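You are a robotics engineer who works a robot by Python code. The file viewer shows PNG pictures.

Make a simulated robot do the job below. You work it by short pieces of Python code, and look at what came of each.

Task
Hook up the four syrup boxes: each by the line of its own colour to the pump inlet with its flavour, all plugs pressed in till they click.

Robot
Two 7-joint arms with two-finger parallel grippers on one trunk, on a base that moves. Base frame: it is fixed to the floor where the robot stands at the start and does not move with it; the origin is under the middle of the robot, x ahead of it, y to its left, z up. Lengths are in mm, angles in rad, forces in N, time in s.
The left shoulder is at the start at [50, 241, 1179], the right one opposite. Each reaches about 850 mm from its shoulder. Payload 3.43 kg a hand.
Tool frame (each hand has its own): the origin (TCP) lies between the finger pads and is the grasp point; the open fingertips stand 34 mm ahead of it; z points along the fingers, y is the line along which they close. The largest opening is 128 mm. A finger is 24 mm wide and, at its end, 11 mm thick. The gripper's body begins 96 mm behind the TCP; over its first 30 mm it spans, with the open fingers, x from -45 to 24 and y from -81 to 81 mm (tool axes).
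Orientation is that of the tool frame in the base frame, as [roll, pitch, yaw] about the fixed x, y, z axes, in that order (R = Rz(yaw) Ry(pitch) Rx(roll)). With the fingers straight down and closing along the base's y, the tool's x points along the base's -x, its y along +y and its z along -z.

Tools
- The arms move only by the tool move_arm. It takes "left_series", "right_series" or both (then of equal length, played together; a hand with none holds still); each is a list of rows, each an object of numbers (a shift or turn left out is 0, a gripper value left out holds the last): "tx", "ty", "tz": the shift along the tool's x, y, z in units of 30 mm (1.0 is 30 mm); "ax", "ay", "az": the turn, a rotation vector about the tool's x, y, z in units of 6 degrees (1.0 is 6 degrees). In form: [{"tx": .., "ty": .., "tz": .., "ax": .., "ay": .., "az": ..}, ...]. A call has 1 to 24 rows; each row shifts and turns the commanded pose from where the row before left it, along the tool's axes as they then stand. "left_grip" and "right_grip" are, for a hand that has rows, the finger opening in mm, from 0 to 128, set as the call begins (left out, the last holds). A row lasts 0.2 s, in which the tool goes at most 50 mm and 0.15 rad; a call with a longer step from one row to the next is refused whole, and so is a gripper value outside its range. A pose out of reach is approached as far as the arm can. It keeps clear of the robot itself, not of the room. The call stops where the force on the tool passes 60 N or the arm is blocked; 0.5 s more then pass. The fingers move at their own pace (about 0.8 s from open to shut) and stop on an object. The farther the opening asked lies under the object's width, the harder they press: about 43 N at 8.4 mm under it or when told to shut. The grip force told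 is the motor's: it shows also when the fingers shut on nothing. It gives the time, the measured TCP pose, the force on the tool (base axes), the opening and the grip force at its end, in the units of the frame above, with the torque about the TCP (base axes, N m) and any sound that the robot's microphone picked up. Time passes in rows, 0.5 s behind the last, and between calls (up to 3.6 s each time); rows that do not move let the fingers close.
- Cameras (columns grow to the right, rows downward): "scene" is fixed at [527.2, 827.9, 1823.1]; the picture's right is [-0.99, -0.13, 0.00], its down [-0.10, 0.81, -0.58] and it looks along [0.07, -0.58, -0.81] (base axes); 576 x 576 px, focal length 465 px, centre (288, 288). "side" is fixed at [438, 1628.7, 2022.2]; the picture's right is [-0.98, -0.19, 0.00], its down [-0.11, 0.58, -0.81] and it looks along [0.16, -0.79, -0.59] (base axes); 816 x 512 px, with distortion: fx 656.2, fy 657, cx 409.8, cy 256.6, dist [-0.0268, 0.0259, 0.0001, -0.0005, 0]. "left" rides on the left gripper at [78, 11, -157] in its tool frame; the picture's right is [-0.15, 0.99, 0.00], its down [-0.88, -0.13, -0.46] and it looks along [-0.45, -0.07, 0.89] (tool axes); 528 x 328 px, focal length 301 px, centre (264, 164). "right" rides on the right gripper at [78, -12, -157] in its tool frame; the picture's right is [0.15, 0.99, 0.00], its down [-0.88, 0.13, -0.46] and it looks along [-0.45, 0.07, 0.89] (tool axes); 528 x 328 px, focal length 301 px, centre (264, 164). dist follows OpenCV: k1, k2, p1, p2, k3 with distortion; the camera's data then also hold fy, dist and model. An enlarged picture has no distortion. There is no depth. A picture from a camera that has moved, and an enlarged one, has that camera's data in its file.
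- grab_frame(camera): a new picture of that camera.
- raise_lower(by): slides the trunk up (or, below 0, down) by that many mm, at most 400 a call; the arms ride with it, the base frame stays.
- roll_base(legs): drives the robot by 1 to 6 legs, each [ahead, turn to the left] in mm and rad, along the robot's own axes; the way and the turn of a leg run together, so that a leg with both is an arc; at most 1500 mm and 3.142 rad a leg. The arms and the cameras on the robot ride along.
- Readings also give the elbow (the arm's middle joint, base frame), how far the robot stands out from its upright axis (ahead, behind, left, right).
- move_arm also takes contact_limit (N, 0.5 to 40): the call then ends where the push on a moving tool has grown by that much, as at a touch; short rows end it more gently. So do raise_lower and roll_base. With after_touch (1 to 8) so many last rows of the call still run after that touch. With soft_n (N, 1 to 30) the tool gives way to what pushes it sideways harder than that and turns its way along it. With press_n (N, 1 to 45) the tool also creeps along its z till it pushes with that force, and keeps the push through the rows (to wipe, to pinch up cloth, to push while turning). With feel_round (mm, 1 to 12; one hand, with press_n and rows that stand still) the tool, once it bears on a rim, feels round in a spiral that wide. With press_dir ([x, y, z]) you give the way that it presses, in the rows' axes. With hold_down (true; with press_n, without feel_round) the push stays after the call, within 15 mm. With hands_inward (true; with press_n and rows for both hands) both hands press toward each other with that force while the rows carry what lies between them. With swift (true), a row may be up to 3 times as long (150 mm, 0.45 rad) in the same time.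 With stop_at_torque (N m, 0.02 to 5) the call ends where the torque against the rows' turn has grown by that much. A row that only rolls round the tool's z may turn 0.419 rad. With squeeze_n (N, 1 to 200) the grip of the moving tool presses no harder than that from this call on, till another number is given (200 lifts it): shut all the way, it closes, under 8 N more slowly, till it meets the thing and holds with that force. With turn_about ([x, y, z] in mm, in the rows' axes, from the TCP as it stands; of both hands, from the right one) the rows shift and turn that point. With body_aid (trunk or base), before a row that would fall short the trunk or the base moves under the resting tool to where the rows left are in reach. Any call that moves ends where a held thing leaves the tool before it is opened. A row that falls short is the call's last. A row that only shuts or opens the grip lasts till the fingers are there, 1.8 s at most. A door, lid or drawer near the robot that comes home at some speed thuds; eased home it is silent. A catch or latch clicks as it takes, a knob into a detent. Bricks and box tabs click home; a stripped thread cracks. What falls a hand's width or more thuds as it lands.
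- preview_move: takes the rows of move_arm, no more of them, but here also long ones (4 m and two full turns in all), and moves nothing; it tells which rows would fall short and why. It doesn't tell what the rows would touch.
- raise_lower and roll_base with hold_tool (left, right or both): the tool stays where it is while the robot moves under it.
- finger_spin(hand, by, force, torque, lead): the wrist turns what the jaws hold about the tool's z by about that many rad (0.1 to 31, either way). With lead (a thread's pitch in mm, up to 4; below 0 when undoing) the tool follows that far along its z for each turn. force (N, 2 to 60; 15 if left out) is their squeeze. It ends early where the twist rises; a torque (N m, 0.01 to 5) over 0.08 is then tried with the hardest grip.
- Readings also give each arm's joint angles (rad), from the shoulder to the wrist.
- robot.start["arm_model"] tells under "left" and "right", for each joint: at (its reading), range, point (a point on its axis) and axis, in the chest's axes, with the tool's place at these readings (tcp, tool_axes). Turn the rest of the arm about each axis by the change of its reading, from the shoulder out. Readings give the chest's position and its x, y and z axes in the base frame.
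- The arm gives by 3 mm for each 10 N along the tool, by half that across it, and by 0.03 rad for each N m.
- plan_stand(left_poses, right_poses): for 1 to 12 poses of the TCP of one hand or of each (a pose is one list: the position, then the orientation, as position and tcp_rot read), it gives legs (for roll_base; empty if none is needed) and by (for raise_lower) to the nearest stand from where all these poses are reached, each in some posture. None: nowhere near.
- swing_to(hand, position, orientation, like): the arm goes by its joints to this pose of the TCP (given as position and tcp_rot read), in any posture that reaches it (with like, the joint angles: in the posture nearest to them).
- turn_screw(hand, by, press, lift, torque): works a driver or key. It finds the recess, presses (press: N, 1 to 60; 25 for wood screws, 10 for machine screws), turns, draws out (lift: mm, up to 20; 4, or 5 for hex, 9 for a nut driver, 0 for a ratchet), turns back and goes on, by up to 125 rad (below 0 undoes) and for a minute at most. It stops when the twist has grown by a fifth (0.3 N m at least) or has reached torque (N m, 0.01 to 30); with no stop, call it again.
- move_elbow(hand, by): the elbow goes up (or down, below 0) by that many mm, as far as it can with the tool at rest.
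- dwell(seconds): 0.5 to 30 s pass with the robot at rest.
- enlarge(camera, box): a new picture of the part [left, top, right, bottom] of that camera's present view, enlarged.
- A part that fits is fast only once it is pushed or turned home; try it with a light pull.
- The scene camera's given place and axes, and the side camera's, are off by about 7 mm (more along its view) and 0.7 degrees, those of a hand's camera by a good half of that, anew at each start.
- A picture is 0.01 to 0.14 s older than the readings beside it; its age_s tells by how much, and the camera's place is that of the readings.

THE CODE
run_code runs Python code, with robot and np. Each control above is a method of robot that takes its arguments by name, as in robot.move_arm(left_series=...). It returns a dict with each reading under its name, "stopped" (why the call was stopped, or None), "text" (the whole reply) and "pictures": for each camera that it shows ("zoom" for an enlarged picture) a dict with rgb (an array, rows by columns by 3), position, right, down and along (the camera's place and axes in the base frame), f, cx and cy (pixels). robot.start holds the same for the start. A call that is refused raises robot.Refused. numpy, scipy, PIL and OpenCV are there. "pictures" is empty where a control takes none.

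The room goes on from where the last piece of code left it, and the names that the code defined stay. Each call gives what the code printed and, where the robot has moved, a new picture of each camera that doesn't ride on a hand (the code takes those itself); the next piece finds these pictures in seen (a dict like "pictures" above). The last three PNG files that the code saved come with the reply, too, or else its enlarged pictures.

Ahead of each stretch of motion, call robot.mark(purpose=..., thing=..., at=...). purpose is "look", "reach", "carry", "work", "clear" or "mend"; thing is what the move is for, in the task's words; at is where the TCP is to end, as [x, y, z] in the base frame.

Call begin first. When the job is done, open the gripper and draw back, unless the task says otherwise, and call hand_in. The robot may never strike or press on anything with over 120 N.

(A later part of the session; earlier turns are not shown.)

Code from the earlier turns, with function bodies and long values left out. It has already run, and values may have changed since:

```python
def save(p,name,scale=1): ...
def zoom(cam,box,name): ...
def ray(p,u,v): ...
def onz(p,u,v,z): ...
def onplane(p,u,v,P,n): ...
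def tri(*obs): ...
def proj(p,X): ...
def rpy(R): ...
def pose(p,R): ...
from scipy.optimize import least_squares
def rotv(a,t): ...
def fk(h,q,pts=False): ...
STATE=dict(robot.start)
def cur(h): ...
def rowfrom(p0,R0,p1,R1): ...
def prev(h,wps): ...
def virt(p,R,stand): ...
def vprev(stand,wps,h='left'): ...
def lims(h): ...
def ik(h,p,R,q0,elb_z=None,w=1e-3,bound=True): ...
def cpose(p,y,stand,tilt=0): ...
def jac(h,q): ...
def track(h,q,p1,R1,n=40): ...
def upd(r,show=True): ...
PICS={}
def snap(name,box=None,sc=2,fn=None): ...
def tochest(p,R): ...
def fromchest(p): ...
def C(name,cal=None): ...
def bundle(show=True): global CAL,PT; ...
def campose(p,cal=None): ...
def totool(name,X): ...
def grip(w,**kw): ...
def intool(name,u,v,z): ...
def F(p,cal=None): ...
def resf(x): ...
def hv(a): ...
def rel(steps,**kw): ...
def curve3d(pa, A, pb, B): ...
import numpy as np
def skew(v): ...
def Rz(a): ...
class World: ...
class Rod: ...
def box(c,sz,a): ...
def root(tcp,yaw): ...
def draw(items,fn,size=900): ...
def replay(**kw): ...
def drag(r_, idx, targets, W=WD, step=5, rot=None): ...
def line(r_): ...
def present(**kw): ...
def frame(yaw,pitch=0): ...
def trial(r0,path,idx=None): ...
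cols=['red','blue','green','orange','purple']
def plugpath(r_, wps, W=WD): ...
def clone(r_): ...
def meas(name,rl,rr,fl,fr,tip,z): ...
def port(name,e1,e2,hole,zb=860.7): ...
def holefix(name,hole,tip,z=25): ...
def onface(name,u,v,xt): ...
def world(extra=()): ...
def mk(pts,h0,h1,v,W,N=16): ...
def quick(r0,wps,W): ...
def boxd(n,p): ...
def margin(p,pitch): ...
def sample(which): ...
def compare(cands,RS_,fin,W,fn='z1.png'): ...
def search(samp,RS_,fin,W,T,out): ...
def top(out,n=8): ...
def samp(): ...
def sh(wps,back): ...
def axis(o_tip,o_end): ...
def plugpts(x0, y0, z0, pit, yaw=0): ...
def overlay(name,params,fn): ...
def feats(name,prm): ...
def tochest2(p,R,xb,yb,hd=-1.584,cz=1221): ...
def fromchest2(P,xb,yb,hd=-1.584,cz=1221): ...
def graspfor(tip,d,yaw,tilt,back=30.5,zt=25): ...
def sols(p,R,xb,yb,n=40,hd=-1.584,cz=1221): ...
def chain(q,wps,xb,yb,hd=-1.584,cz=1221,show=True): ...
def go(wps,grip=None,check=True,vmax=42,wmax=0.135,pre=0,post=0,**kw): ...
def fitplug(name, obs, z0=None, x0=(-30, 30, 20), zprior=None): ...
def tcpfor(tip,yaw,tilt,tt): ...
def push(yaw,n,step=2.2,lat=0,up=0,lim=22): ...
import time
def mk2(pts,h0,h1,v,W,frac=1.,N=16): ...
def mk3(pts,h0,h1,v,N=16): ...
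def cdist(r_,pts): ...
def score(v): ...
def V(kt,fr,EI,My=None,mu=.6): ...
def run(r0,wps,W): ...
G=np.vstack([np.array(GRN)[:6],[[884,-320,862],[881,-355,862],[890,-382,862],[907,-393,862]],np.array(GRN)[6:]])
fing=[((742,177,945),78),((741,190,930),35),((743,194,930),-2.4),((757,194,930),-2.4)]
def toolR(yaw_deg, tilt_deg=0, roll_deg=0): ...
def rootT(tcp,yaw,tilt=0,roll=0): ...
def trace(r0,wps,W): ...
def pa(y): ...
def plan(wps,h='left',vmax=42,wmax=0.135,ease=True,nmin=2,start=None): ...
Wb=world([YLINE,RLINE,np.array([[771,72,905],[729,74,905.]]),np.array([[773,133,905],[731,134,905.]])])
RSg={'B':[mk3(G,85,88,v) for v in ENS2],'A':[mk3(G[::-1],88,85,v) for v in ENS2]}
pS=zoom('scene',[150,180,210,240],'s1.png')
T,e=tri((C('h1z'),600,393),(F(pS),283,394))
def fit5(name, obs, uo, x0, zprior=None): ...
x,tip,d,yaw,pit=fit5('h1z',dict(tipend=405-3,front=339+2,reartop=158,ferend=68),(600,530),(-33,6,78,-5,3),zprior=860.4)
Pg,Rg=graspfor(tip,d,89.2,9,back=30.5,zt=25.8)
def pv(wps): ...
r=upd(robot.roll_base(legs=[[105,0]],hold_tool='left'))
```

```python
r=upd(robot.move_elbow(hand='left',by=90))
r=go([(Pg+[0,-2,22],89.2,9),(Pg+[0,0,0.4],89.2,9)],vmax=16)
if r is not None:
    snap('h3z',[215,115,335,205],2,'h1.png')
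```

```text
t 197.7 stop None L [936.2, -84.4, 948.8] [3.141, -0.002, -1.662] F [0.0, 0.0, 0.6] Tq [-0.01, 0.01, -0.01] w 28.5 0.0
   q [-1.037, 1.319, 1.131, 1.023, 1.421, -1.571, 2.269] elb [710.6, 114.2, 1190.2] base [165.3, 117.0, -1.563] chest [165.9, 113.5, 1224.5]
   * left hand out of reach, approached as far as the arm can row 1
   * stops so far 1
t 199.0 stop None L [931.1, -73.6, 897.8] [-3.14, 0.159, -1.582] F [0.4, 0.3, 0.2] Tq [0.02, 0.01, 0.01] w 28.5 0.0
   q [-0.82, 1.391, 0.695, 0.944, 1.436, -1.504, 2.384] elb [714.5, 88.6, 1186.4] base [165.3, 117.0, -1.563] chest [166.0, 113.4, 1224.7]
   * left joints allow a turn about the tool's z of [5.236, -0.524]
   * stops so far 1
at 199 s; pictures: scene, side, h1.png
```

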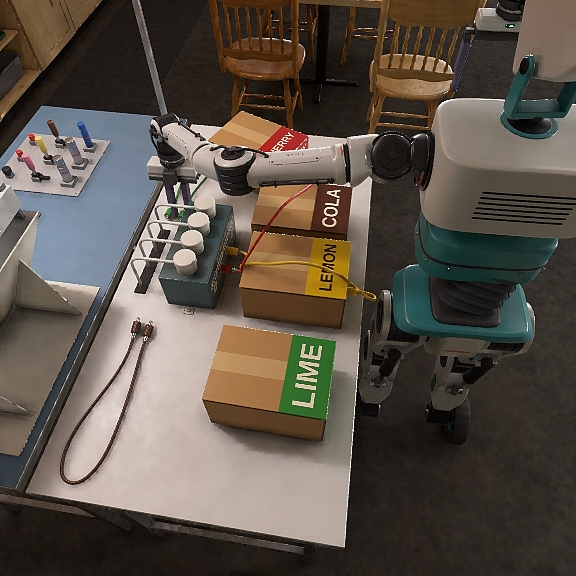

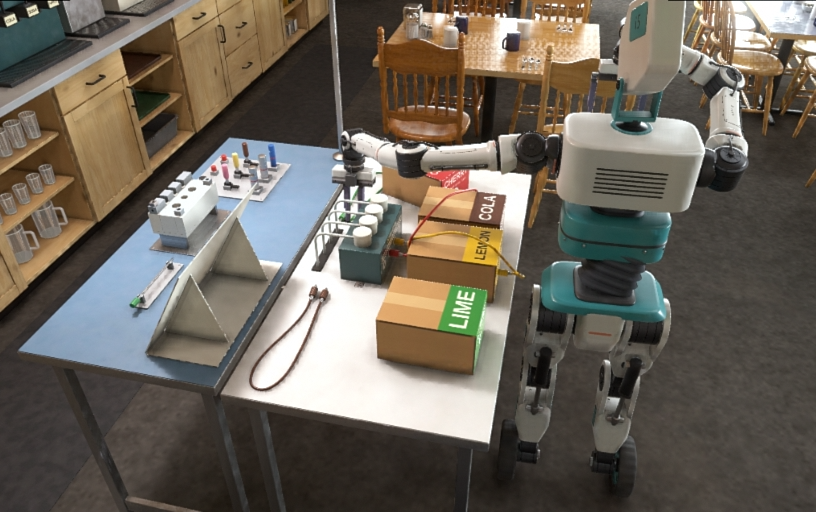

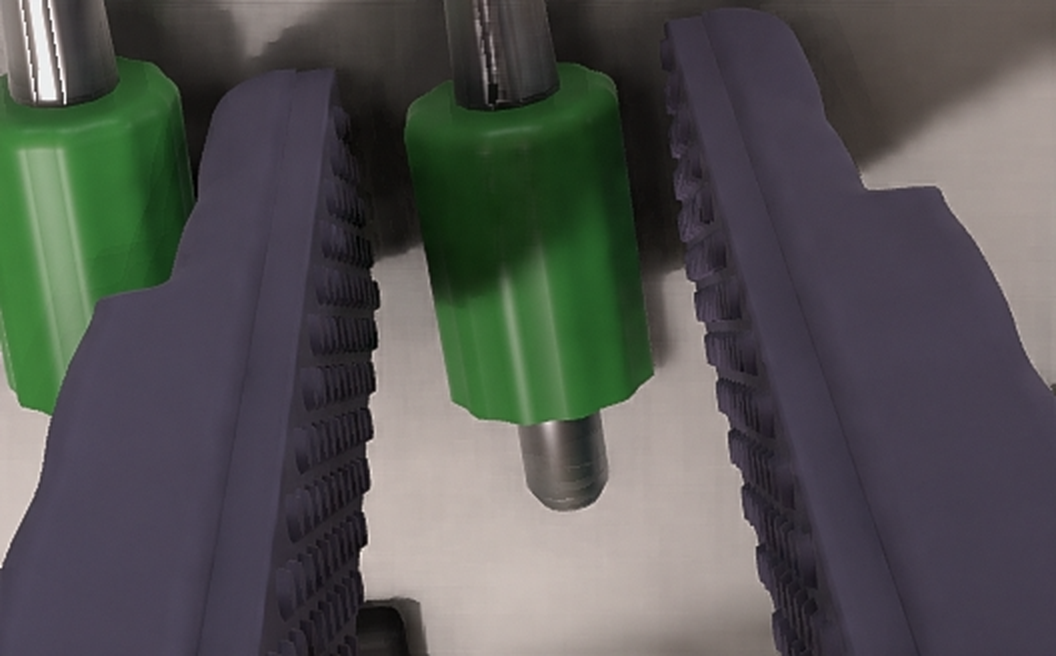

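```python
r=rel([(0,0,1),(0,0,0),(0,0,0)],left_grip=0,squeeze_n=200)
snap('h4z',[215,115,335,205],2,'h1.png')
print(STATE['left_gripper_width'],STATE['left_gripper_force'])
if 16<STATE['left_gripper_width']<19.5 and STATE['left_gripper_force']>30:
    robot.mark(purpose='carry',thing='first green plug to the lime inlet of the pump',at=[743,194,930])
    r=go([((925,-85,1000),85,5),((900,-110,1150),70,0,-20),((860,-190,1360),48,0,-45),((830,-240,1490),32,0,-60)],vmax=36)
    pS=zoom('scene',[60,0,330,270],'s1.png');pD=zoom('side',[260,20,540,230],'s2.png')
```

```text
t 199.8 stop None L [933.0, -72.9, 896.3] [-3.14, 0.159, -1.582] F [1.0, 0.6, 0.3] Tq [0.0, -0.02, -0.04] w 17.2 42.8
   q [-0.819, 1.395, 0.682, 0.937, 1.445, -1.497, 2.381] elb [713.3, 89.8, 1186.4] base [165.3, 117.0, -1.563] chest [166.0, 113.5, 1224.7]
   * left_mean force [-0.38, -0.23, 0.35]
   * right_mean force [0.02, 0.24, 0.05]
   * left joints allow a turn about the tool's z of [5.236, -0.524]
   * stops so far 1
17.2 42.8
t 207.4 stop None L [830.3, -238.2, 1490.2] [-2.094, 0.0, -2.59] F [-0.2, -0.5, -0.8] Tq [0.07, -0.08, -0.02] w 17.2 42.9
   q [2.29, 0.239, 0.831, 1.269, -1.145, -1.765, 0.585] elb [499.2, -147.7, 1429.8] base [165.3, 117.0, -1.563] chest [164.6, 112.7, 1221.5]
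   * left joints allow a turn about the tool's z of [3.665, -2.443]
   * stops so far 1
at 208 s; pictures: scene, side, h1.png, s1.png, s2.png
```

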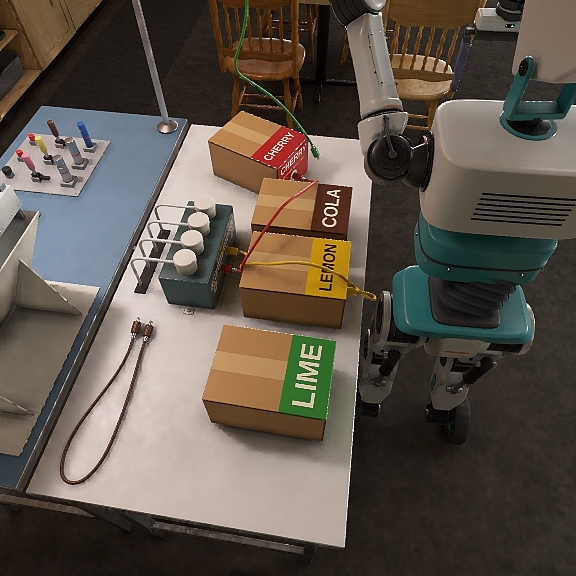

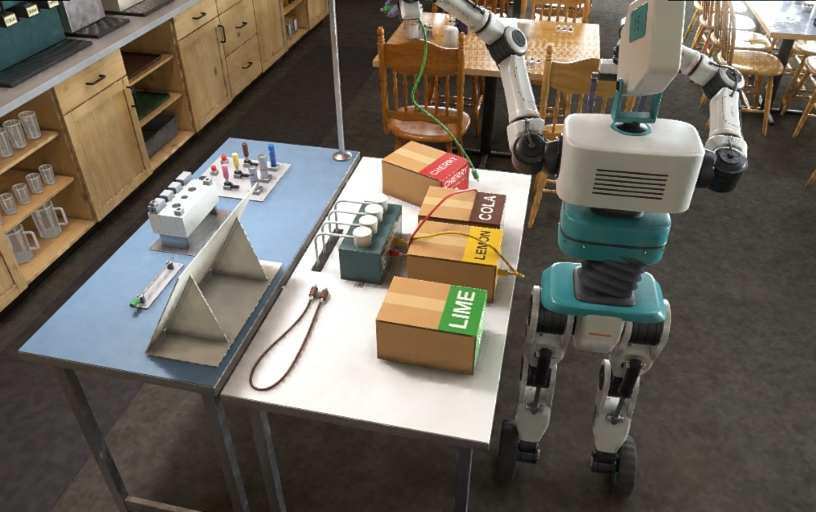

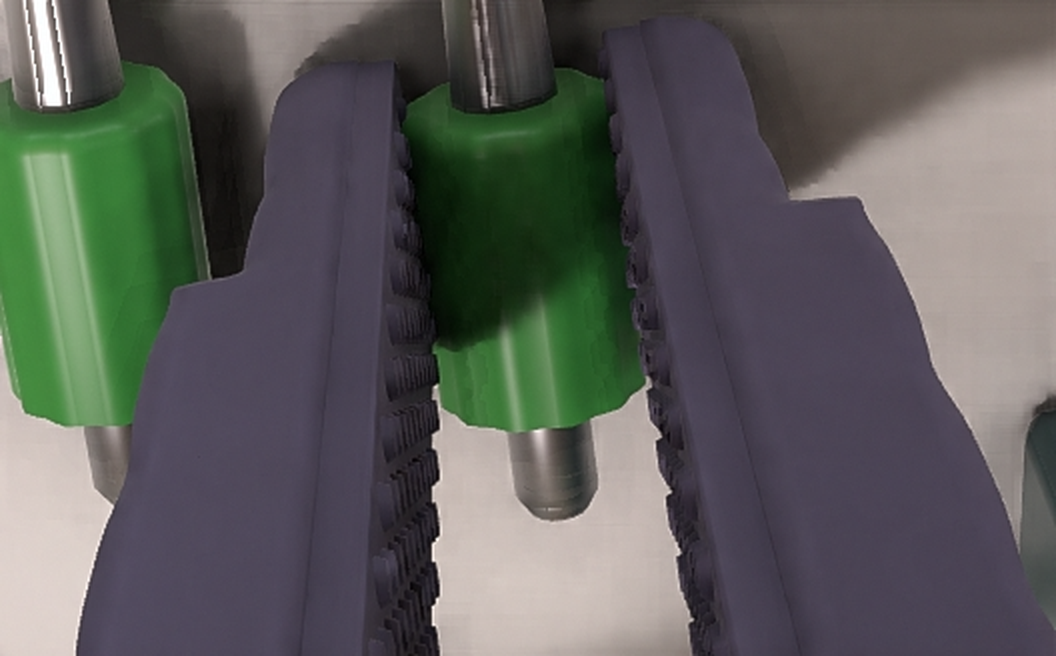

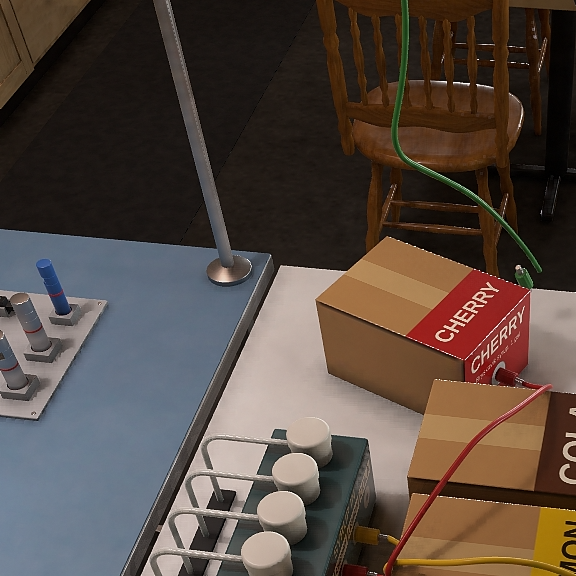

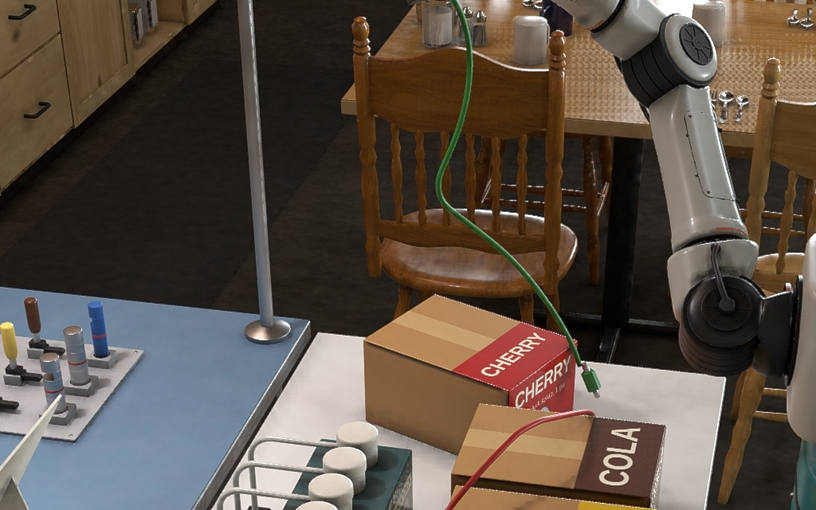

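```python
a1=robot.grab_frame(camera='scene')['pictures']['scene'];a2=robot.grab_frame(camera='side')['pictures']['side']
pS=zoom('scene',[190,0,390,200],'s1.png');pD=zoom('side',[330,0,630,210],'s2.png');snap('h5',None,2,'h1.png')
```

```text
at 214 s; pictures: s1.png, s2.png, h1.png
```

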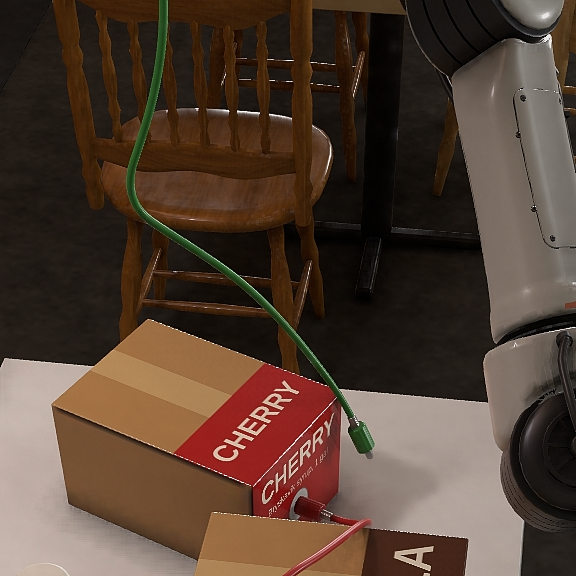

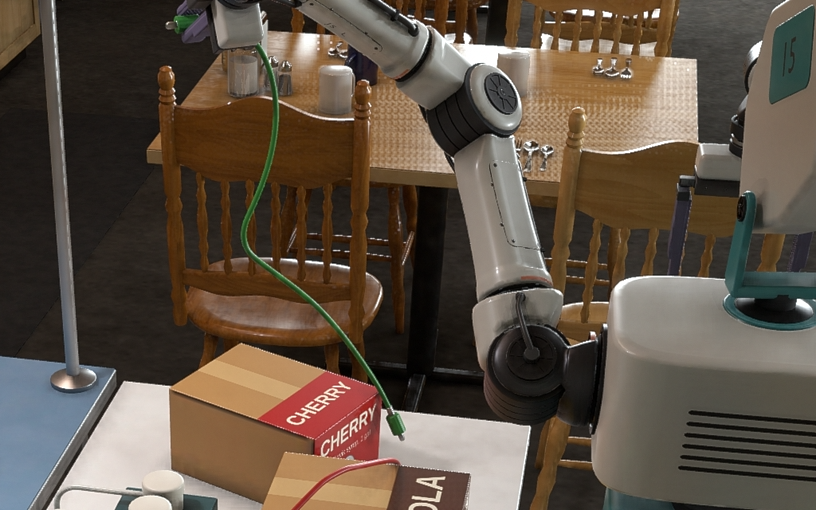

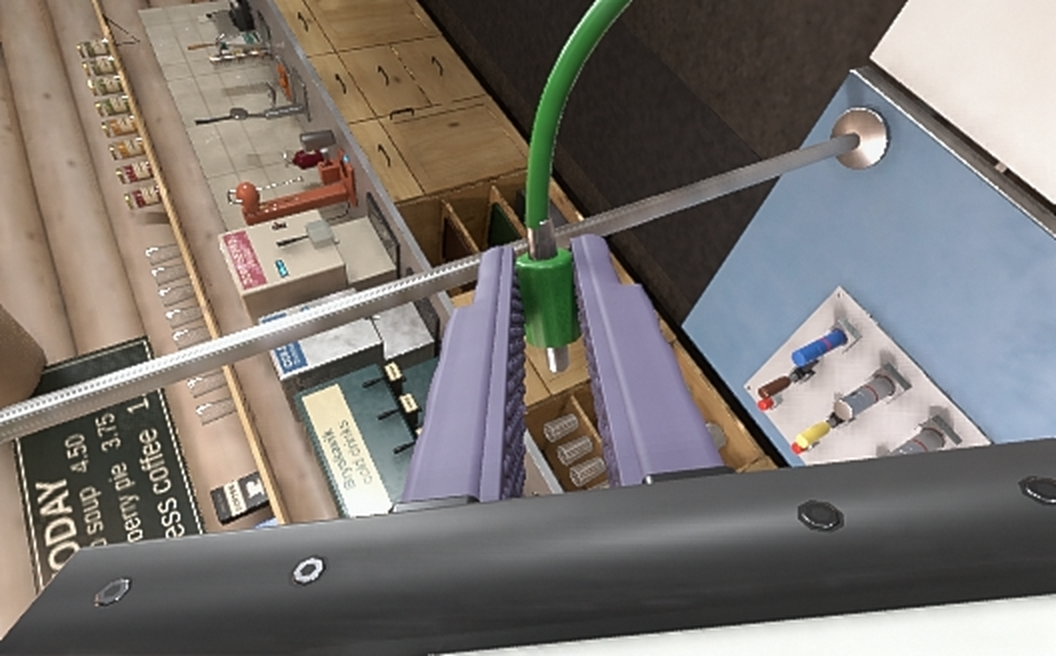

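```python
sc=[(164,5),(160,60),(148,120),(134,165),(130,190),(142,215),(190,247),(240,282),(290,330),(325,377),(352,417),(371,457)]
sd=[(258,45),(272,80),(276,120),(268,170),(250,210),(243,235),(252,257),(285,281),(320,311),(355,352),(377,385),(389,410),(402,439)]
gl=curve3d(F(pS),sc,F(pD),sd);print(gl.round())
print(tri((F(pS),371,457),(F(pD),402,438)),tri((F(pS),353,418),(F(pD),389,410)),tri((F(pS),131,196),(F(pD),244,242)))
p,R=cur('left');root=p+R@np.array([22,0,25.]);print(root)
stE=[((933,-73,896),89,9),((925,-85,1000),85,5),((900,-110,1150),70,0,-20),((860,-190,1360),48,0,-45),((830,-238,1490),32,0,-60)]
items=[(gl[:,:3],'black')];HANG=[]
for r0,c in zip(RSg['B'],cols):
    r1,s=trace(r0,stE,Wb);r1.settle(Wb,30);HANG.append(r1);print(c,s.split('|')[-2],r1.P()[-1].round());items.append((line(r1),c))
draw(items,'z1.png')
```

```text
[[ 750. -302. 1345.    0.]
 [ 753. -285. 1310.    0.]
 [ 831. -574. 1116.    0.]
 [ 778. -266. 1233.    0.]
 [ 780. -252. 1218.    0.]
 [ 771. -250. 1198.    0.]
 [ 736. -277. 1155.    0.]
 [ 695. -301. 1109.    0.]
 [ 649. -316. 1051.    0.]
 [ 612. -292. 1018.    0.]
 [ 586. -324.  949.    0.]
 [ 563. -299.  920.    0.]]
(array([ 562.41, -291.74,  925.73]), [0.6, 0.6]) (array([ 584.63, -316.26,  953.78]), [0.8, 0.8]) (array([ 783.64, -272.05, 1201.25]), [0.9, 0.9])
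[ 822.91 -268.17 1477.71]
red  [879, -324, 904] y-35 p-74  [ 624. -449.  935.]
blue  [789, -295, 1184] y36 p-60  [ 797. -288. 1166.]
green  [733, -467, 1011] y-63 p-55  [ 736. -480.  995.]
orange  [634, -458, 990] y-113 p-53  [ 625. -471.  974.]
purple  [753, -475, 953] y-87 p-57  [ 758. -472.  925.]
at 214 s; pictures: z1.png
```

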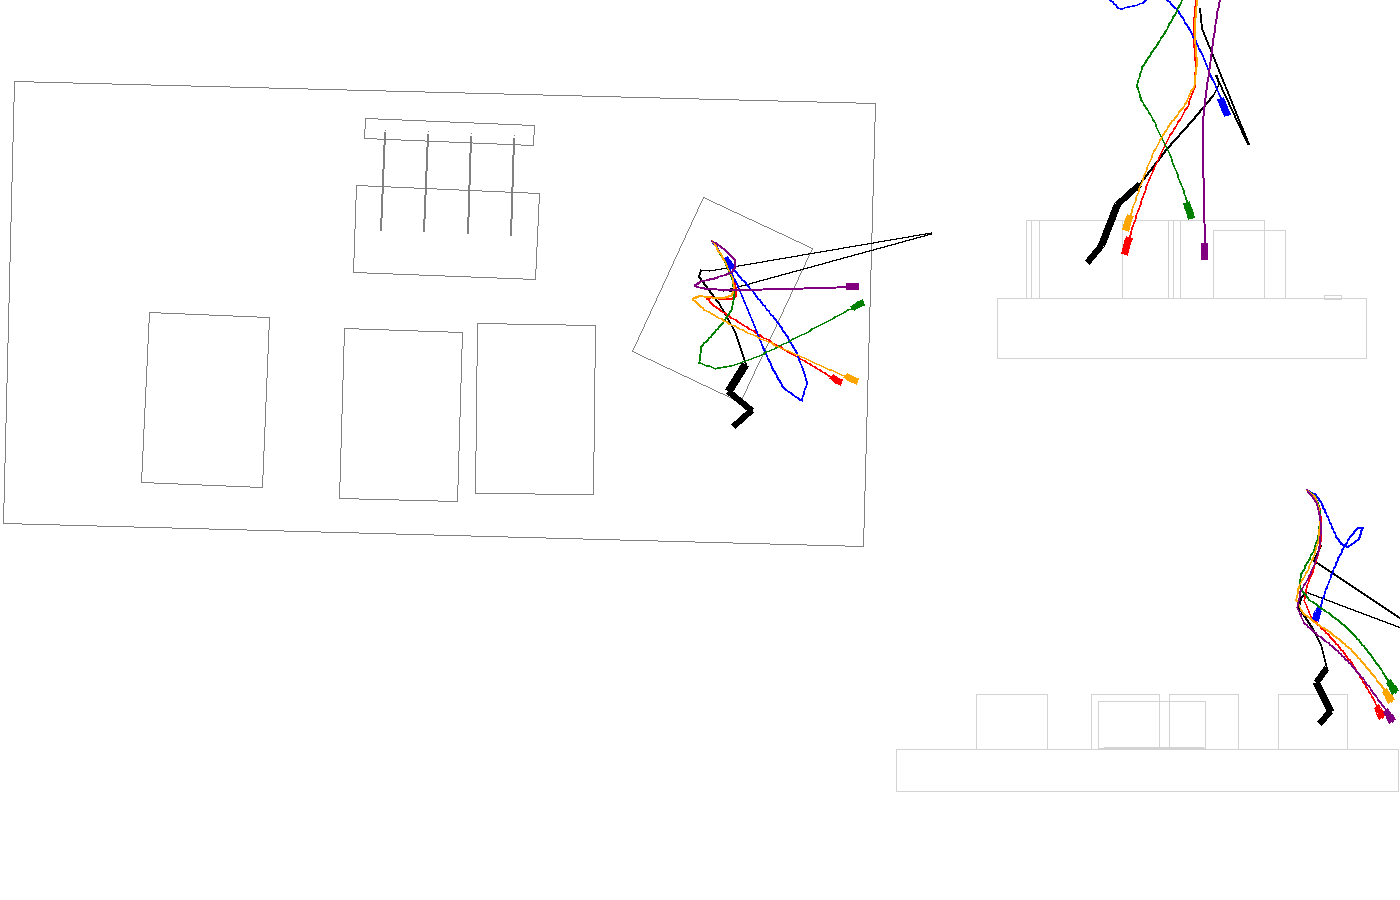

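```python
def chain(q,wps,xb=None,yb=None,hd=None,cz=None,show=True):
    b=STATE['robot x, y, heading'];xb=b[0] if xb is None else xb;yb=b[1] if yb is None else yb;hd=b[2] if hd is None else hd;cz=STATE['chest position'][2] if cz is None else cz
    mm=9;q=np.array(q,float)
    for w in wps:
        R=w[1] if isinstance(w[1],np.ndarray) else toolR(*w[1:])
        pc,Rc=tochest2(w[0],R,xb,yb,hd,cz)
        q,m,ez,el=track('left',q,pc,Rc,30);mm=min(mm,m)
        X,RR=fk('left',q)
        if show: print('  ',np.round(w[0]),w[1:] if not isinstance(w[1],np.ndarray) else '','q',q,'m %.2f'%m,'err %.1f'%np.linalg.norm(X-pc),'elb',fromchest2(el,xb,yb,hd,cz).round(),'min z %d'%(ez+cz))
    return q,mm
chain([-0.819,1.395,0.682,0.937,1.445,-1.497,2.381],stE[1:])
lay=[((850,-215,1470),68,0,-48),((830,-70,1320),58,0,-20),((765,100,1150),66,0,0),((745,175,1020),78,0,0)]
print();chain(STATE['left_joint angles'],lay+fing)
print(pv(lay+fing))
t0=time.time()
cand=[V(8,.75,8500),V(8,.6,8500),V(6,.9,8500,80,.8),V(10,.8,8500,120,.6),V(8,.7,11000)]
G2=G.copy();G2[3:13,1]-=13
RSg2=[mk3(G2,85,88,v) for v in cand];HANG=[]
for r0 in RSg2:
    r1,s=trace(r0,stE,Wb);r1.settle(Wb,30);HANG.append(r1);print(r1.L[:-1].sum().round(),r1.P()[-1].round(),r1.P()[66].round())
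print(time.time()-t0)
```

```text
[ 925  -85 1000] (85, 5) q [-0.82  1.35  1.15  1.07  1.22 -1.83  2.31] m 0.18 err 0.0 elb [ 713.  102. 1181.] min z 1177
   [ 900 -110 1150] (70, 0, -20) q [-0.76  1.3   1.54  1.53  0.99 -2.04  2.2 ] m -0.03 err 0.0 elb [ 711.  114. 1175.] min z 1171
   [ 860 -190 1360] (48, 0, -45) q [-0.62  1.64  1.75  1.51  0.94 -2.02  1.93] m -0.06 err 0.0 elb [ 715.   51. 1256.] min z 1176
   [ 830 -238 1490] (32, 0, -60) q [-0.53  1.88  1.83  1.26  1.   -1.84  1.71] m -0.01 err 0.0 elb [ 697.   19. 1321.] min z 1258

   [ 850 -215 1470] (68, 0, -48) q [ 2.14  0.25  0.64  1.11 -1.45 -1.68  1.19] m 0.25 err 0.0 elb [ 498. -172. 1395.] min z 1395
   [ 830  -70 1320] (58, 0, -20) q [ 2.1   0.43  0.77  1.43 -1.69 -1.98  0.54] m 0.03 err 0.0 elb [ 551. -160. 1373.] min z 1373
   [ 765  100 1150] (66, 0, 0) q [ 1.89  0.67  1.02  1.87 -1.92 -1.82  0.07] m 0.02 err 0.0 elb [ 614. -147. 1305.] min z 1305
   [ 745  175 1020] (78, 0, 0) q [ 1.84  0.85  1.37  2.03 -1.73 -1.5   0.03] m 0.20 err 0.0 elb [ 654. -111. 1275.] min z 1275
   [742 177 945] (78,) q [ 1.83  0.9   1.61  2.04 -1.61 -1.28 -0.  ] m 0.47 err 0.0 elb [ 663. -100. 1266.] min z 1265
   [741 190 930] (35,) q [ 1.84  0.96  1.65  2.01 -1.59 -1.24 -0.79] m 0.48 err 0.0 elb [ 673.  -86. 1263.] min z 1262
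   [743 194 930] (-2.4,) q [ 1.84  0.97  1.64  2.   -1.59 -1.24 -1.44] m 0.50 err 0.0 elb [ 675.  -82. 1263.] min z 1262
   [757 194 930] (-2.4,) q [ 1.84  0.98  1.64  1.95 -1.6  -1.25 -1.4 ] m 0.51 err 0.0 elb [ 677.  -80. 1261.] min z 1261
every row is in reach
641.0 [ 626. -442.  904.] [ 741. -267. 1188.]
641.0 [ 636. -426.  878.] [ 732. -283. 1187.]
641.0 [ 748. -486.  915.] [ 762. -251. 1177.]
641.0 [ 623. -446.  915.] [ 744. -261. 1189.]
641.0 [ 591. -474.  929.] [ 722. -278. 1192.]
25.491909503936768
at 218 s; pictures: scene, side
```

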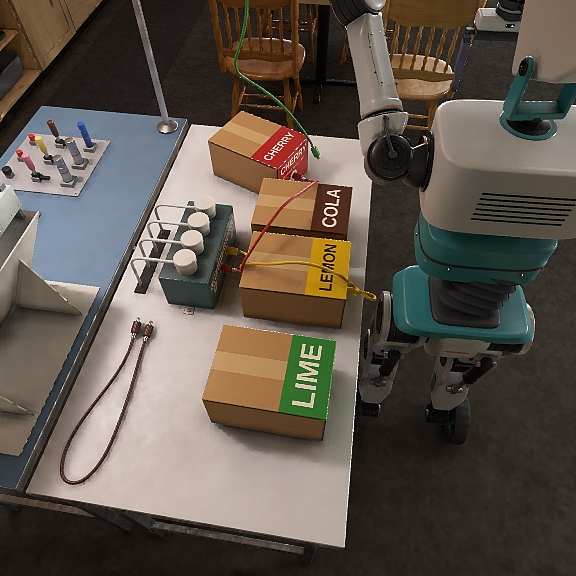

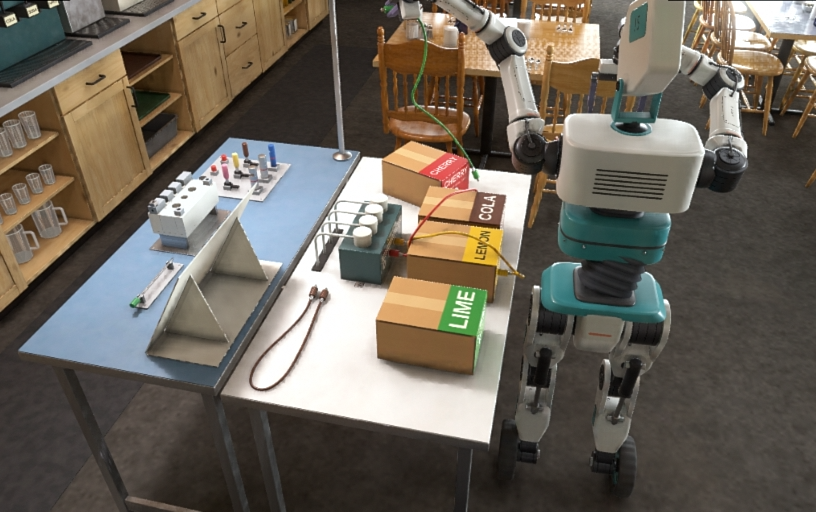

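```python
r=go([((850,-215,1470),74,0,-46)],vmax=20,wmax=0.09,post=3)
pS=zoom('scene',[170,20,370,220],'s1.png');pD=zoom('side',[330,0,630,210],'s2.png')
```

```text
t 225.2 stop None L [848.3, -215.6, 1470.3] [-2.337, 0.004, -1.845] F [0.5, -0.5, -0.9] Tq [0.08, -0.04, -0.03] w 17.2 42.8
   q [2.138, 0.264, 0.621, 1.038, -1.511, -1.702, 1.319] elb [500.8, -174.1, 1394.2] base [165.3, 117.0, -1.563] chest [164.7, 112.8, 1223.5]
   * left_mean force [0.14, -0.51, -0.65]
   * right_mean force [-0.4, -0.26, -0.13]
   * left joints allow a turn about the tool's z of [4.363, -1.571]
   * stops so far 1
at 226 s; pictures: scene, side, s1.png, s2.png
```

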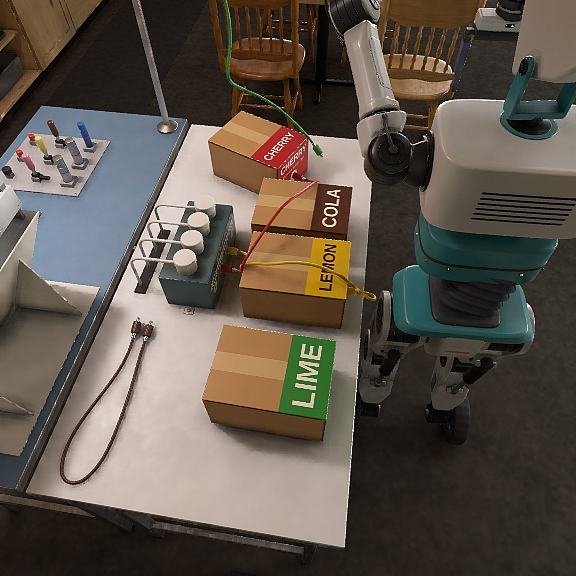

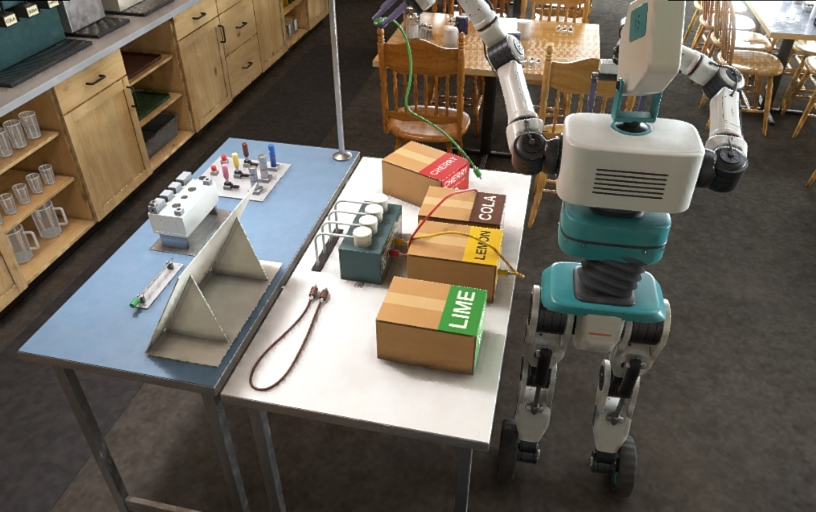

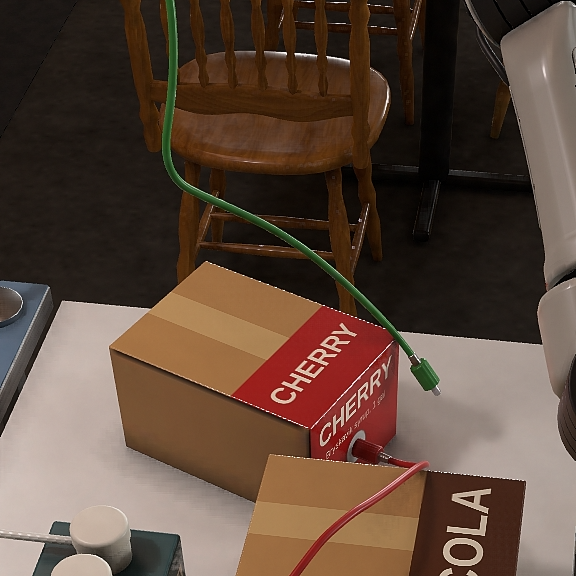

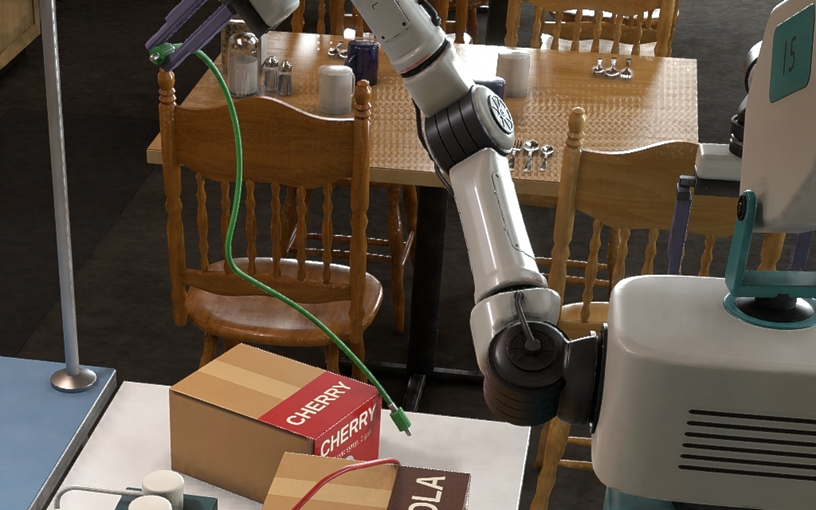

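```python
w=[((860,-100,1550),78,0,-52)]
chain(STATE['left_joint angles'],w)
r=go(w,vmax=16,wmax=0.09,post=4)
pS=zoom('scene',[170,20,370,220],'s1.png');pD=zoom('side',[330,0,630,210],'s2.png')
```

```text
[ 860 -100 1550] (78, 0, -52) q [ 2.39  0.32  0.48  0.96 -1.58 -1.69  1.21] m 0.30 err 0.0 elb [ 515. -116. 1449.] min z 1398
t 233.4 stop None L [861.6, -100.1, 1550.3] [-2.234, -0.002, -1.776] F [0.9, 0.2, 0.1] Tq [0.05, -0.02, 0.01] w 17.2 42.6
   q [2.396, 0.335, 0.468, 0.953, -1.562, -1.698, 1.206] elb [519.4, -120.0, 1447.0] base [165.3, 117.0, -1.563] chest [164.8, 112.7, 1223.5]
   * left_mean force [0.28, 0.29, -0.82]
   * right_mean force [-0.04, 0.06, 0.16]
   * left joints allow a turn about the tool's z of [4.189, -1.745]
   * stops so far 1
at 234 s; pictures: scene, side, s1.png, s2.png
```

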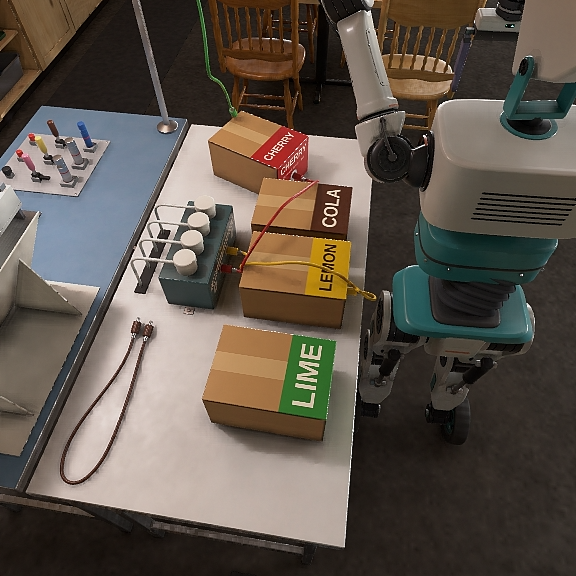

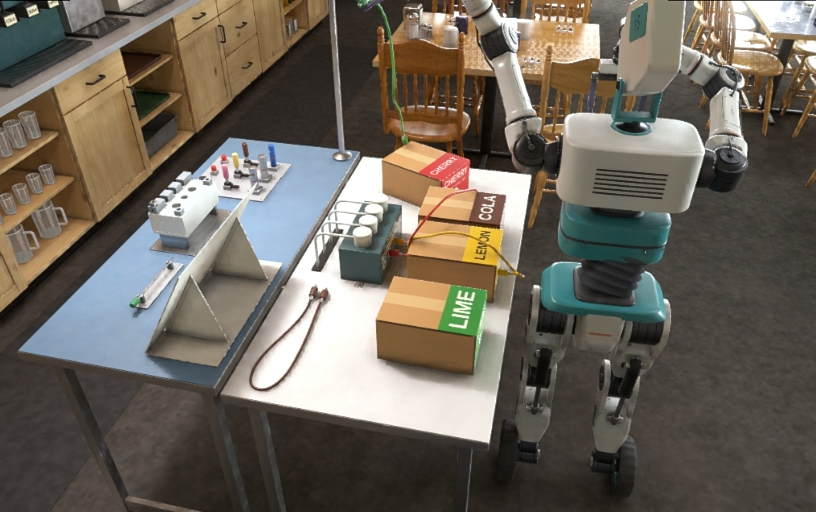

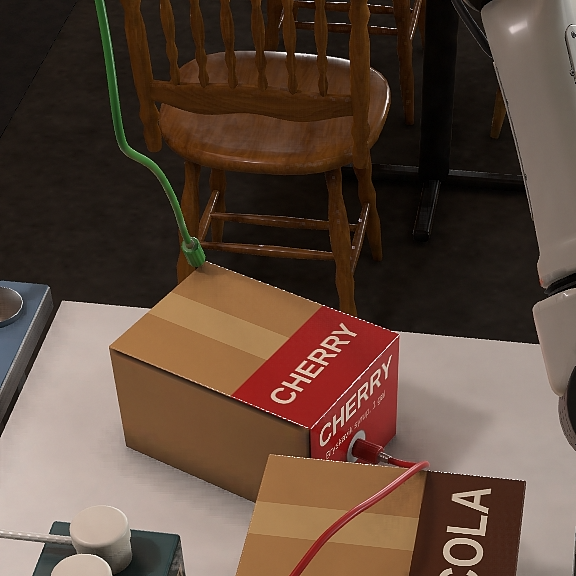

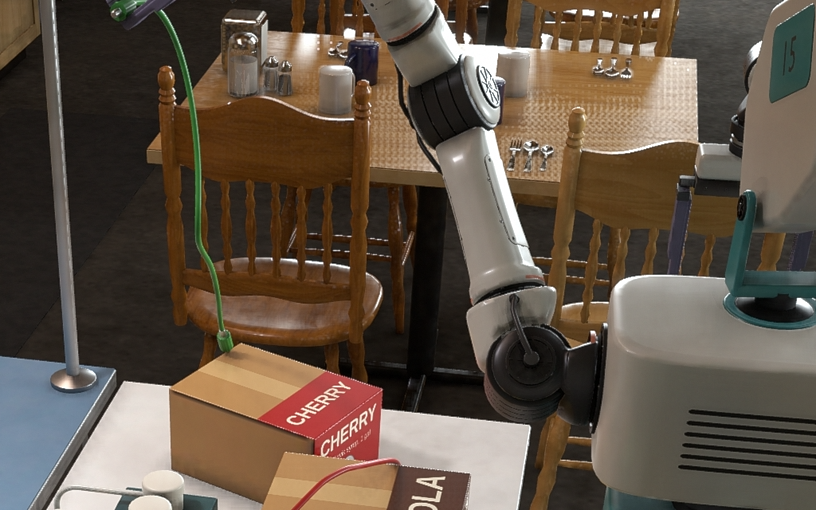

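```python
print(tri((F(pS),195,252),(F(pD),225,341)),tri((F(pS),124,147),(F(pD),199,243)))
t0=time.time();H2=[]
for r0 in HANG:
    r1,s=trace(r0,[((848,-215,1560),74,0,-46),((861,-100,1550),78,0,-52)],Wb);r1.settle(Wb,30);H2.append(r1);print(r1.P()[-3].round(),r1.P()[66].round())
items=[]
for nm,pth,c in [('LA',[((790,-50,1430),62,0,-40),((755,70,1250),55,0,-15),((745,160,1080),70)],'red'),
                 ('LB',[((770,-100,1450),60,0,-45),((740,0,1280),50,0,-20),((742,130,1100),62)],'blue'),
                 ('LC',[((800,20,1450),65,0,-40),((760,150,1280),60,0,-15),((745,185,1100),70)],'green')]:
    print(nm)
    for r0 in H2:
        r1,s=trace(r0,pth+[((745,175,1020),78)]+fing,Wb);ss=s.split('|');print('  ','|'.join(ss[0:4]+ss[-2:]));items.append((line(r1),c))
draw(items,'z1.png');print(time.time()-t0)
```

```text
(array([ 847.65, -496.58,  943.66]), [4.3, 4.3]) (array([ 835.35, -243.08, 1206.92]), [0.6, 0.6])
[ 870. -375.  984.] [ 805. -188. 1248.]
[ 865. -360.  958.] [ 813. -205. 1246.]
[ 968. -314.  992.] [ 807. -161. 1235.]
[ 872. -381.  994.] [ 803. -183. 1249.]
[ 872. -421. 1007.] [ 801. -210. 1252.]
LA
    [878, -378, 950] y-47 p-42 | [894, -385, 974] y-40 p-17 | [897, -340, 990] y-34 p-4 | [896, -338, 990] y-37 p-4 | [961, -223, 873] y-34 p-24 |
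    [898, -384, 909] y-48 p-51 | [934, -393, 937] y-35 p-31 | [974, -256, 929] y-12 p-28 | [980, -180, 875] y-2 p-26 | [1024, -168, 870] y-9 p-15 |
    [922, -302, 949] y-36 p-40 | [952, -217, 873] y-14 p-24 | [919, -19, 872] y25 p-17 | [918, -19, 872] y25 p-18 | [917, -20, 873] y22 p-22 |
    [869, -380, 958] y-48 p-40 | [878, -381, 983] y-43 p-12 | [894, -272, 994] y-23 p-1 | [897, -110, 874] y10 p-28 | [924, -56, 874] y10 p-27 |
    [759, -429, 942] y-71 p-45 | [628, -392, 886] y-71 p-38 | [620, -377, 873] y-70 p-24 | [618, -374, 873] y-71 p-23 | [562, -323, 875] y-78 p-30 |
LB
    [707, -413, 915] y-80 p-55 | [629, -412, 876] y-72 p-31 | [634, -392, 871] y-65 p-21 | [623, -382, 873] y-69 p-22 | [547, -332, 874] y-83 p-27 |
    [866, -421, 930] y-49 p-49 | [717, -449, 878] y-55 p-42 | [696, -457, 881] y-60 p-42 | [667, -465, 934] y-80 p-27 | [661, -418, 966] y-97 p-20 |
    [898, -337, 949] y-37 p-43 | [936, -224, 927] y-5 p-30 | [852, -45, 872] y24 p-20 | [855, -42, 872] y23 p-18 | [867, -44, 873] y28 p-23 |
    [714, -416, 924] y-79 p-53 | [609, -389, 875] y-82 p-32 | [634, -398, 873] y-67 p-21 | [618, -386, 873] y-73 p-21 | [581, -322, 873] y-84 p-25 |
    [704, -415, 912] y-79 p-55 | [637, -403, 876] y-65 p-31 | [635, -393, 873] y-65 p-22 | [627, -390, 873] y-69 p-23 | [563, -324, 875] y-77 p-29 |
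LC
    [856, -359, 972] y-59 p-41 | [877, -327, 985] y-50 p-15 | [889, -100, 873] y7 p-23 | [885, -85, 873] y13 p-22 | [917, -87, 876] y5 p-31 |
    [871, -364, 954] y-57 p-45 | [875, -345, 984] y-50 p-15 | [910, -200, 873] y-11 p-20 | [910, -198, 872] y-15 p-18 | [937, -183, 874] y-16 p-26 |
    [856, -200, 892] y-47 p-57 | [913, -35, 879] y-5 p-39 | [907, -36, 877] y-6 p-34 | [905, -36, 875] y-6 p-29 | [903, -32, 873] y14 p-24 |
    [854, -355, 976] y-60 p-41 | [888, -210, 878] y-31 p-37 | [887, -54, 873] y16 p-24 | [877, -42, 873] y22 p-22 | [913, -32, 874] y19 p-27 |
    [842, -380, 976] y-62 p-41 | [883, -247, 910] y-37 p-26 | [906, -149, 873] y-1 p-23 | [903, -117, 873] y8 p-22 | [928, -135, 876] y-8 p-33 |
58.35443091392517
at 234 s; pictures: z1.png
```

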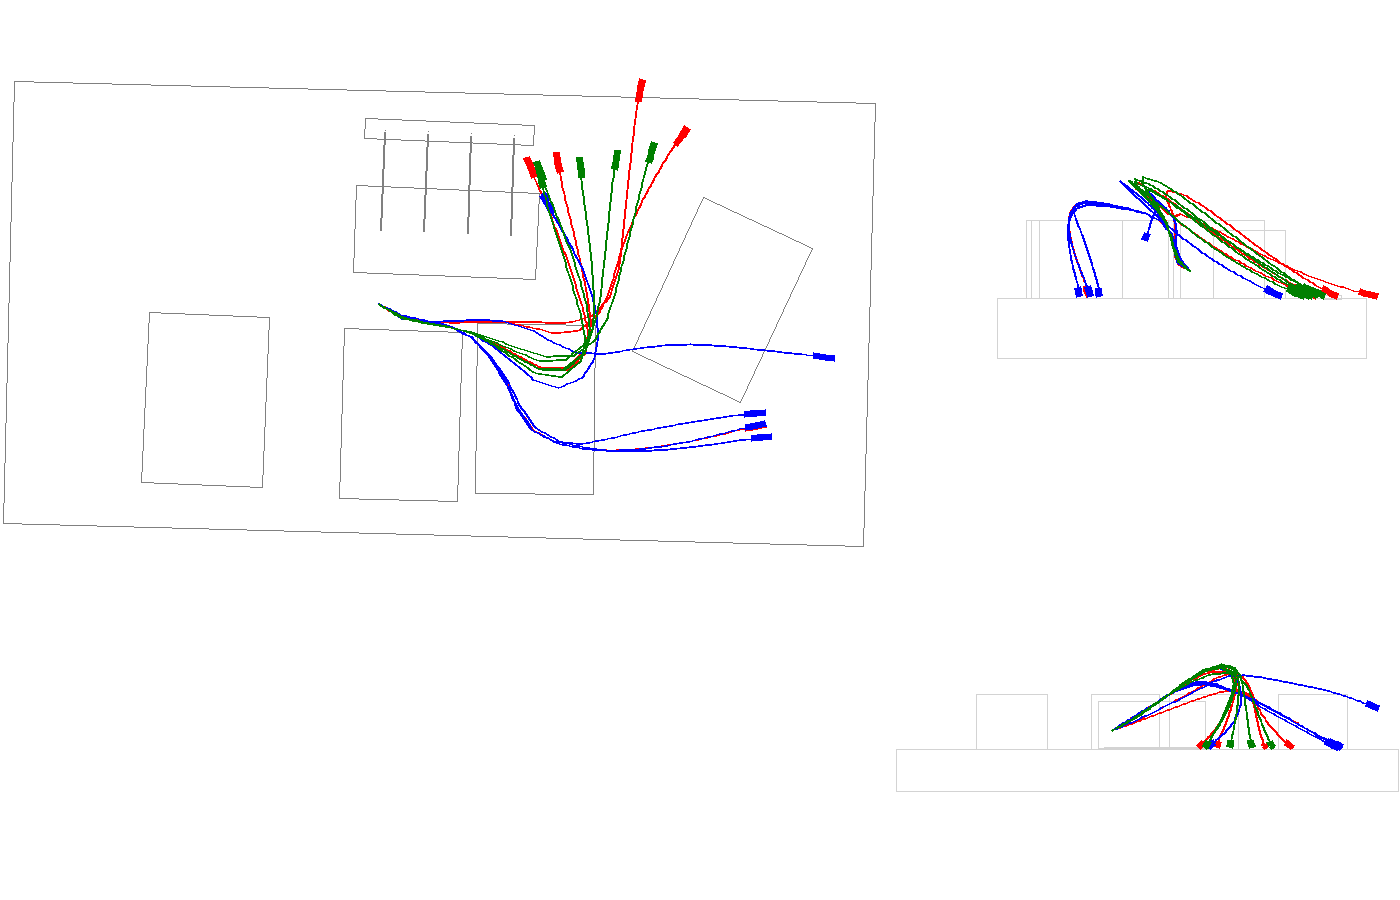

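```python
pS=zoom('scene',[205,80,275,150],'s1.png');pD=zoom('side',[375,115,450,165],'s2.png')
```

```text
at 239 s; pictures: s1.png, s2.png
```

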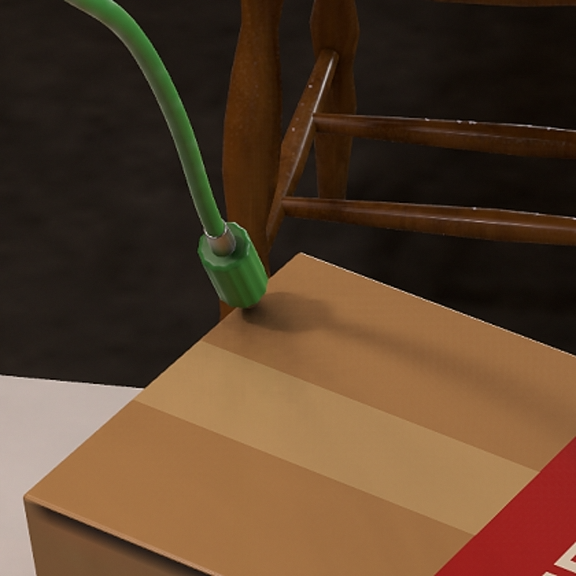

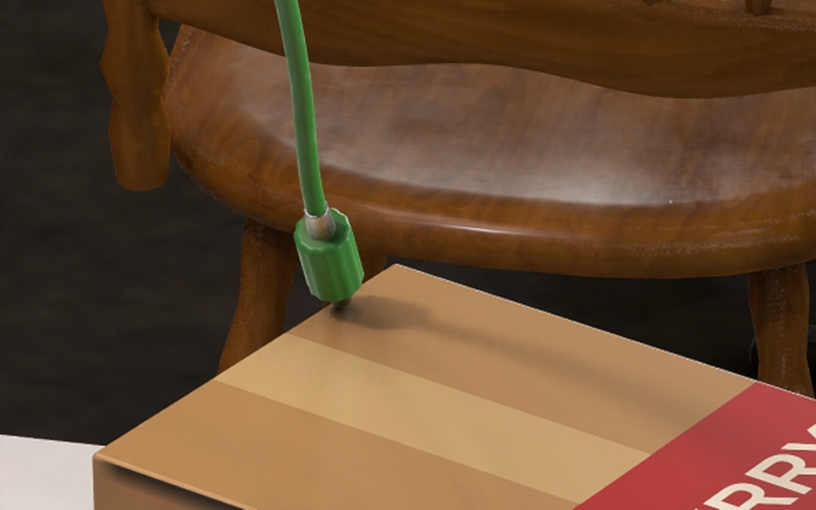

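```python
print(onz(F(pS),248,310,991),onz(F(pD),340,308,991),tri((F(pS),215,234),(F(pD),316,213)))
t0=time.time();H3=[];OFF=[]
for r0 in [H2[0],H2[3],H2[4]]:
    r1,s=trace(r0,[((861,-100,1600),78,0,-52)],Wb);r1.settle(Wb,20);tp_=r1.P()[-1]
    off=np.array([826,-372,994])-tp_+[0,0,50];OFF.append(off)
    r1,s=trace(r1,[(np.array([861,-100,1600])+off*[1,1,0],78,0,-52),(np.array([861,-100,1550])+off,78,0,-52)],Wb);H3.append(r1);print(off.round(),s)
items=[]
for nm,pth,c in [('M1',[((780,-20,1550),70,0,-52),((750,80,1400),58,0,-35),((742,160,1200),58,0,-10),((745,175,1080),70)],'red'),
                 ('M2',[((760,0,1540),60,0,-50),((735,90,1380),50,0,-30),((738,160,1200),50,0,-10),((745,175,1080),66)],'blue'),
                 ('M3',[((770,0,1520),65,0,-48),((740,60,1330),55,0,-25),((740,140,1150),58,0,-5),((745,170,1060),72)],'green')]:
    print(nm)
    for r0,off in zip(H3,OFF):
        pp=[(np.array(w[0])+off*k,*w[1:]) for w,k in zip(pth,(1,.7,.3,0))]
        r1,s=trace(r0,pp+[((745,175,1020),78)]+fing,Wb);ss=s.split('|');print('  ','|'.join(ss[0:3]+ss[4:5]+ss[-2:]));items.append((line(r1),c))
draw(items,'z1.png');print(time.time()-t0)
```

```text
[ 823.92 -370.85  991.  ] [ 822.94 -368.    991.  ] (array([ 828.77, -355.15, 1031.63]), [0.2, 0.2])
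[-48.  13.  31.]  [830, -364, 1034] y-68 p-62 | [825, -364, 1016] y-69 p-62 |
[-50.  18.  20.]  [830, -364, 1045] y-68 p-60 | [825, -364, 1016] y-69 p-60 |
[-50.  60.   6.]  [828, -365, 1060] y-69 p-55 | [825, -364, 1016] y-69 p-55 |
M1
    [712, -286, 1016] y-75 p-62 | [685, -312, 1004] y-69 p-25 | [687, -305, 1000] y-60 p-2 | [738, -256, 1000] y-42 p2 | [815, -256, 999] y-40 p-1 |
    [712, -286, 1016] y-76 p-60 | [687, -304, 1004] y-68 p-25 | [806, -204, 999] y-28 p-1 | [793, -158, 875] y-12 p-28 | [829, -190, 874] y-20 p-27 |
    [706, -284, 1016] y-76 p-55 | [686, -292, 1003] y-65 p-23 | [687, -291, 1000] y-60 p0 | [693, -287, 1000] y-57 p4 | [804, -269, 1000] y-43 p-4 |
M2
    [649, -270, 1014] y-83 p-59 | [621, -296, 1003] y-73 p-22 | [709, -243, 1000] y-46 p0 | [721, -228, 1000] y-36 p2 | [841, -222, 1000] y-31 p-3 |
    [647, -268, 1013] y-83 p-57 | [625, -277, 1003] y-71 p-22 | [624, -277, 1000] y-65 p-4 | [651, -257, 1000] y-49 p1 | [774, -263, 999] y-50 p0 |
    [646, -266, 1012] y-81 p-53 | [622, -276, 1003] y-69 p-21 | [621, -276, 1000] y-61 p-1 | [628, -275, 1000] y-54 p2 | [694, -305, 1001] y-68 p-9 |
M3
    [717, -300, 1012] y-69 p-53 | [679, -310, 1001] y-57 p-12 | [729, -283, 999] y-49 p0 | [730, -281, 1000] y-50 p3 | [861, -164, 880] y-24 p-44 |
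    [712, -297, 1012] y-70 p-52 | [677, -305, 1001] y-57 p-13 | [787, -190, 876] y-26 p-32 | [798, -133, 874] y0 p-25 | [884, -154, 876] y-16 p-31 |
    [702, -291, 1011] y-71 p-48 | [678, -299, 1001] y-54 p-12 | [679, -299, 1000] y-52 p0 | [719, -267, 1000] y-36 p2 | [758, -309, 1000] y-56 p-4 |
30.105113744735718
at 239 s; pictures: z1.png
```

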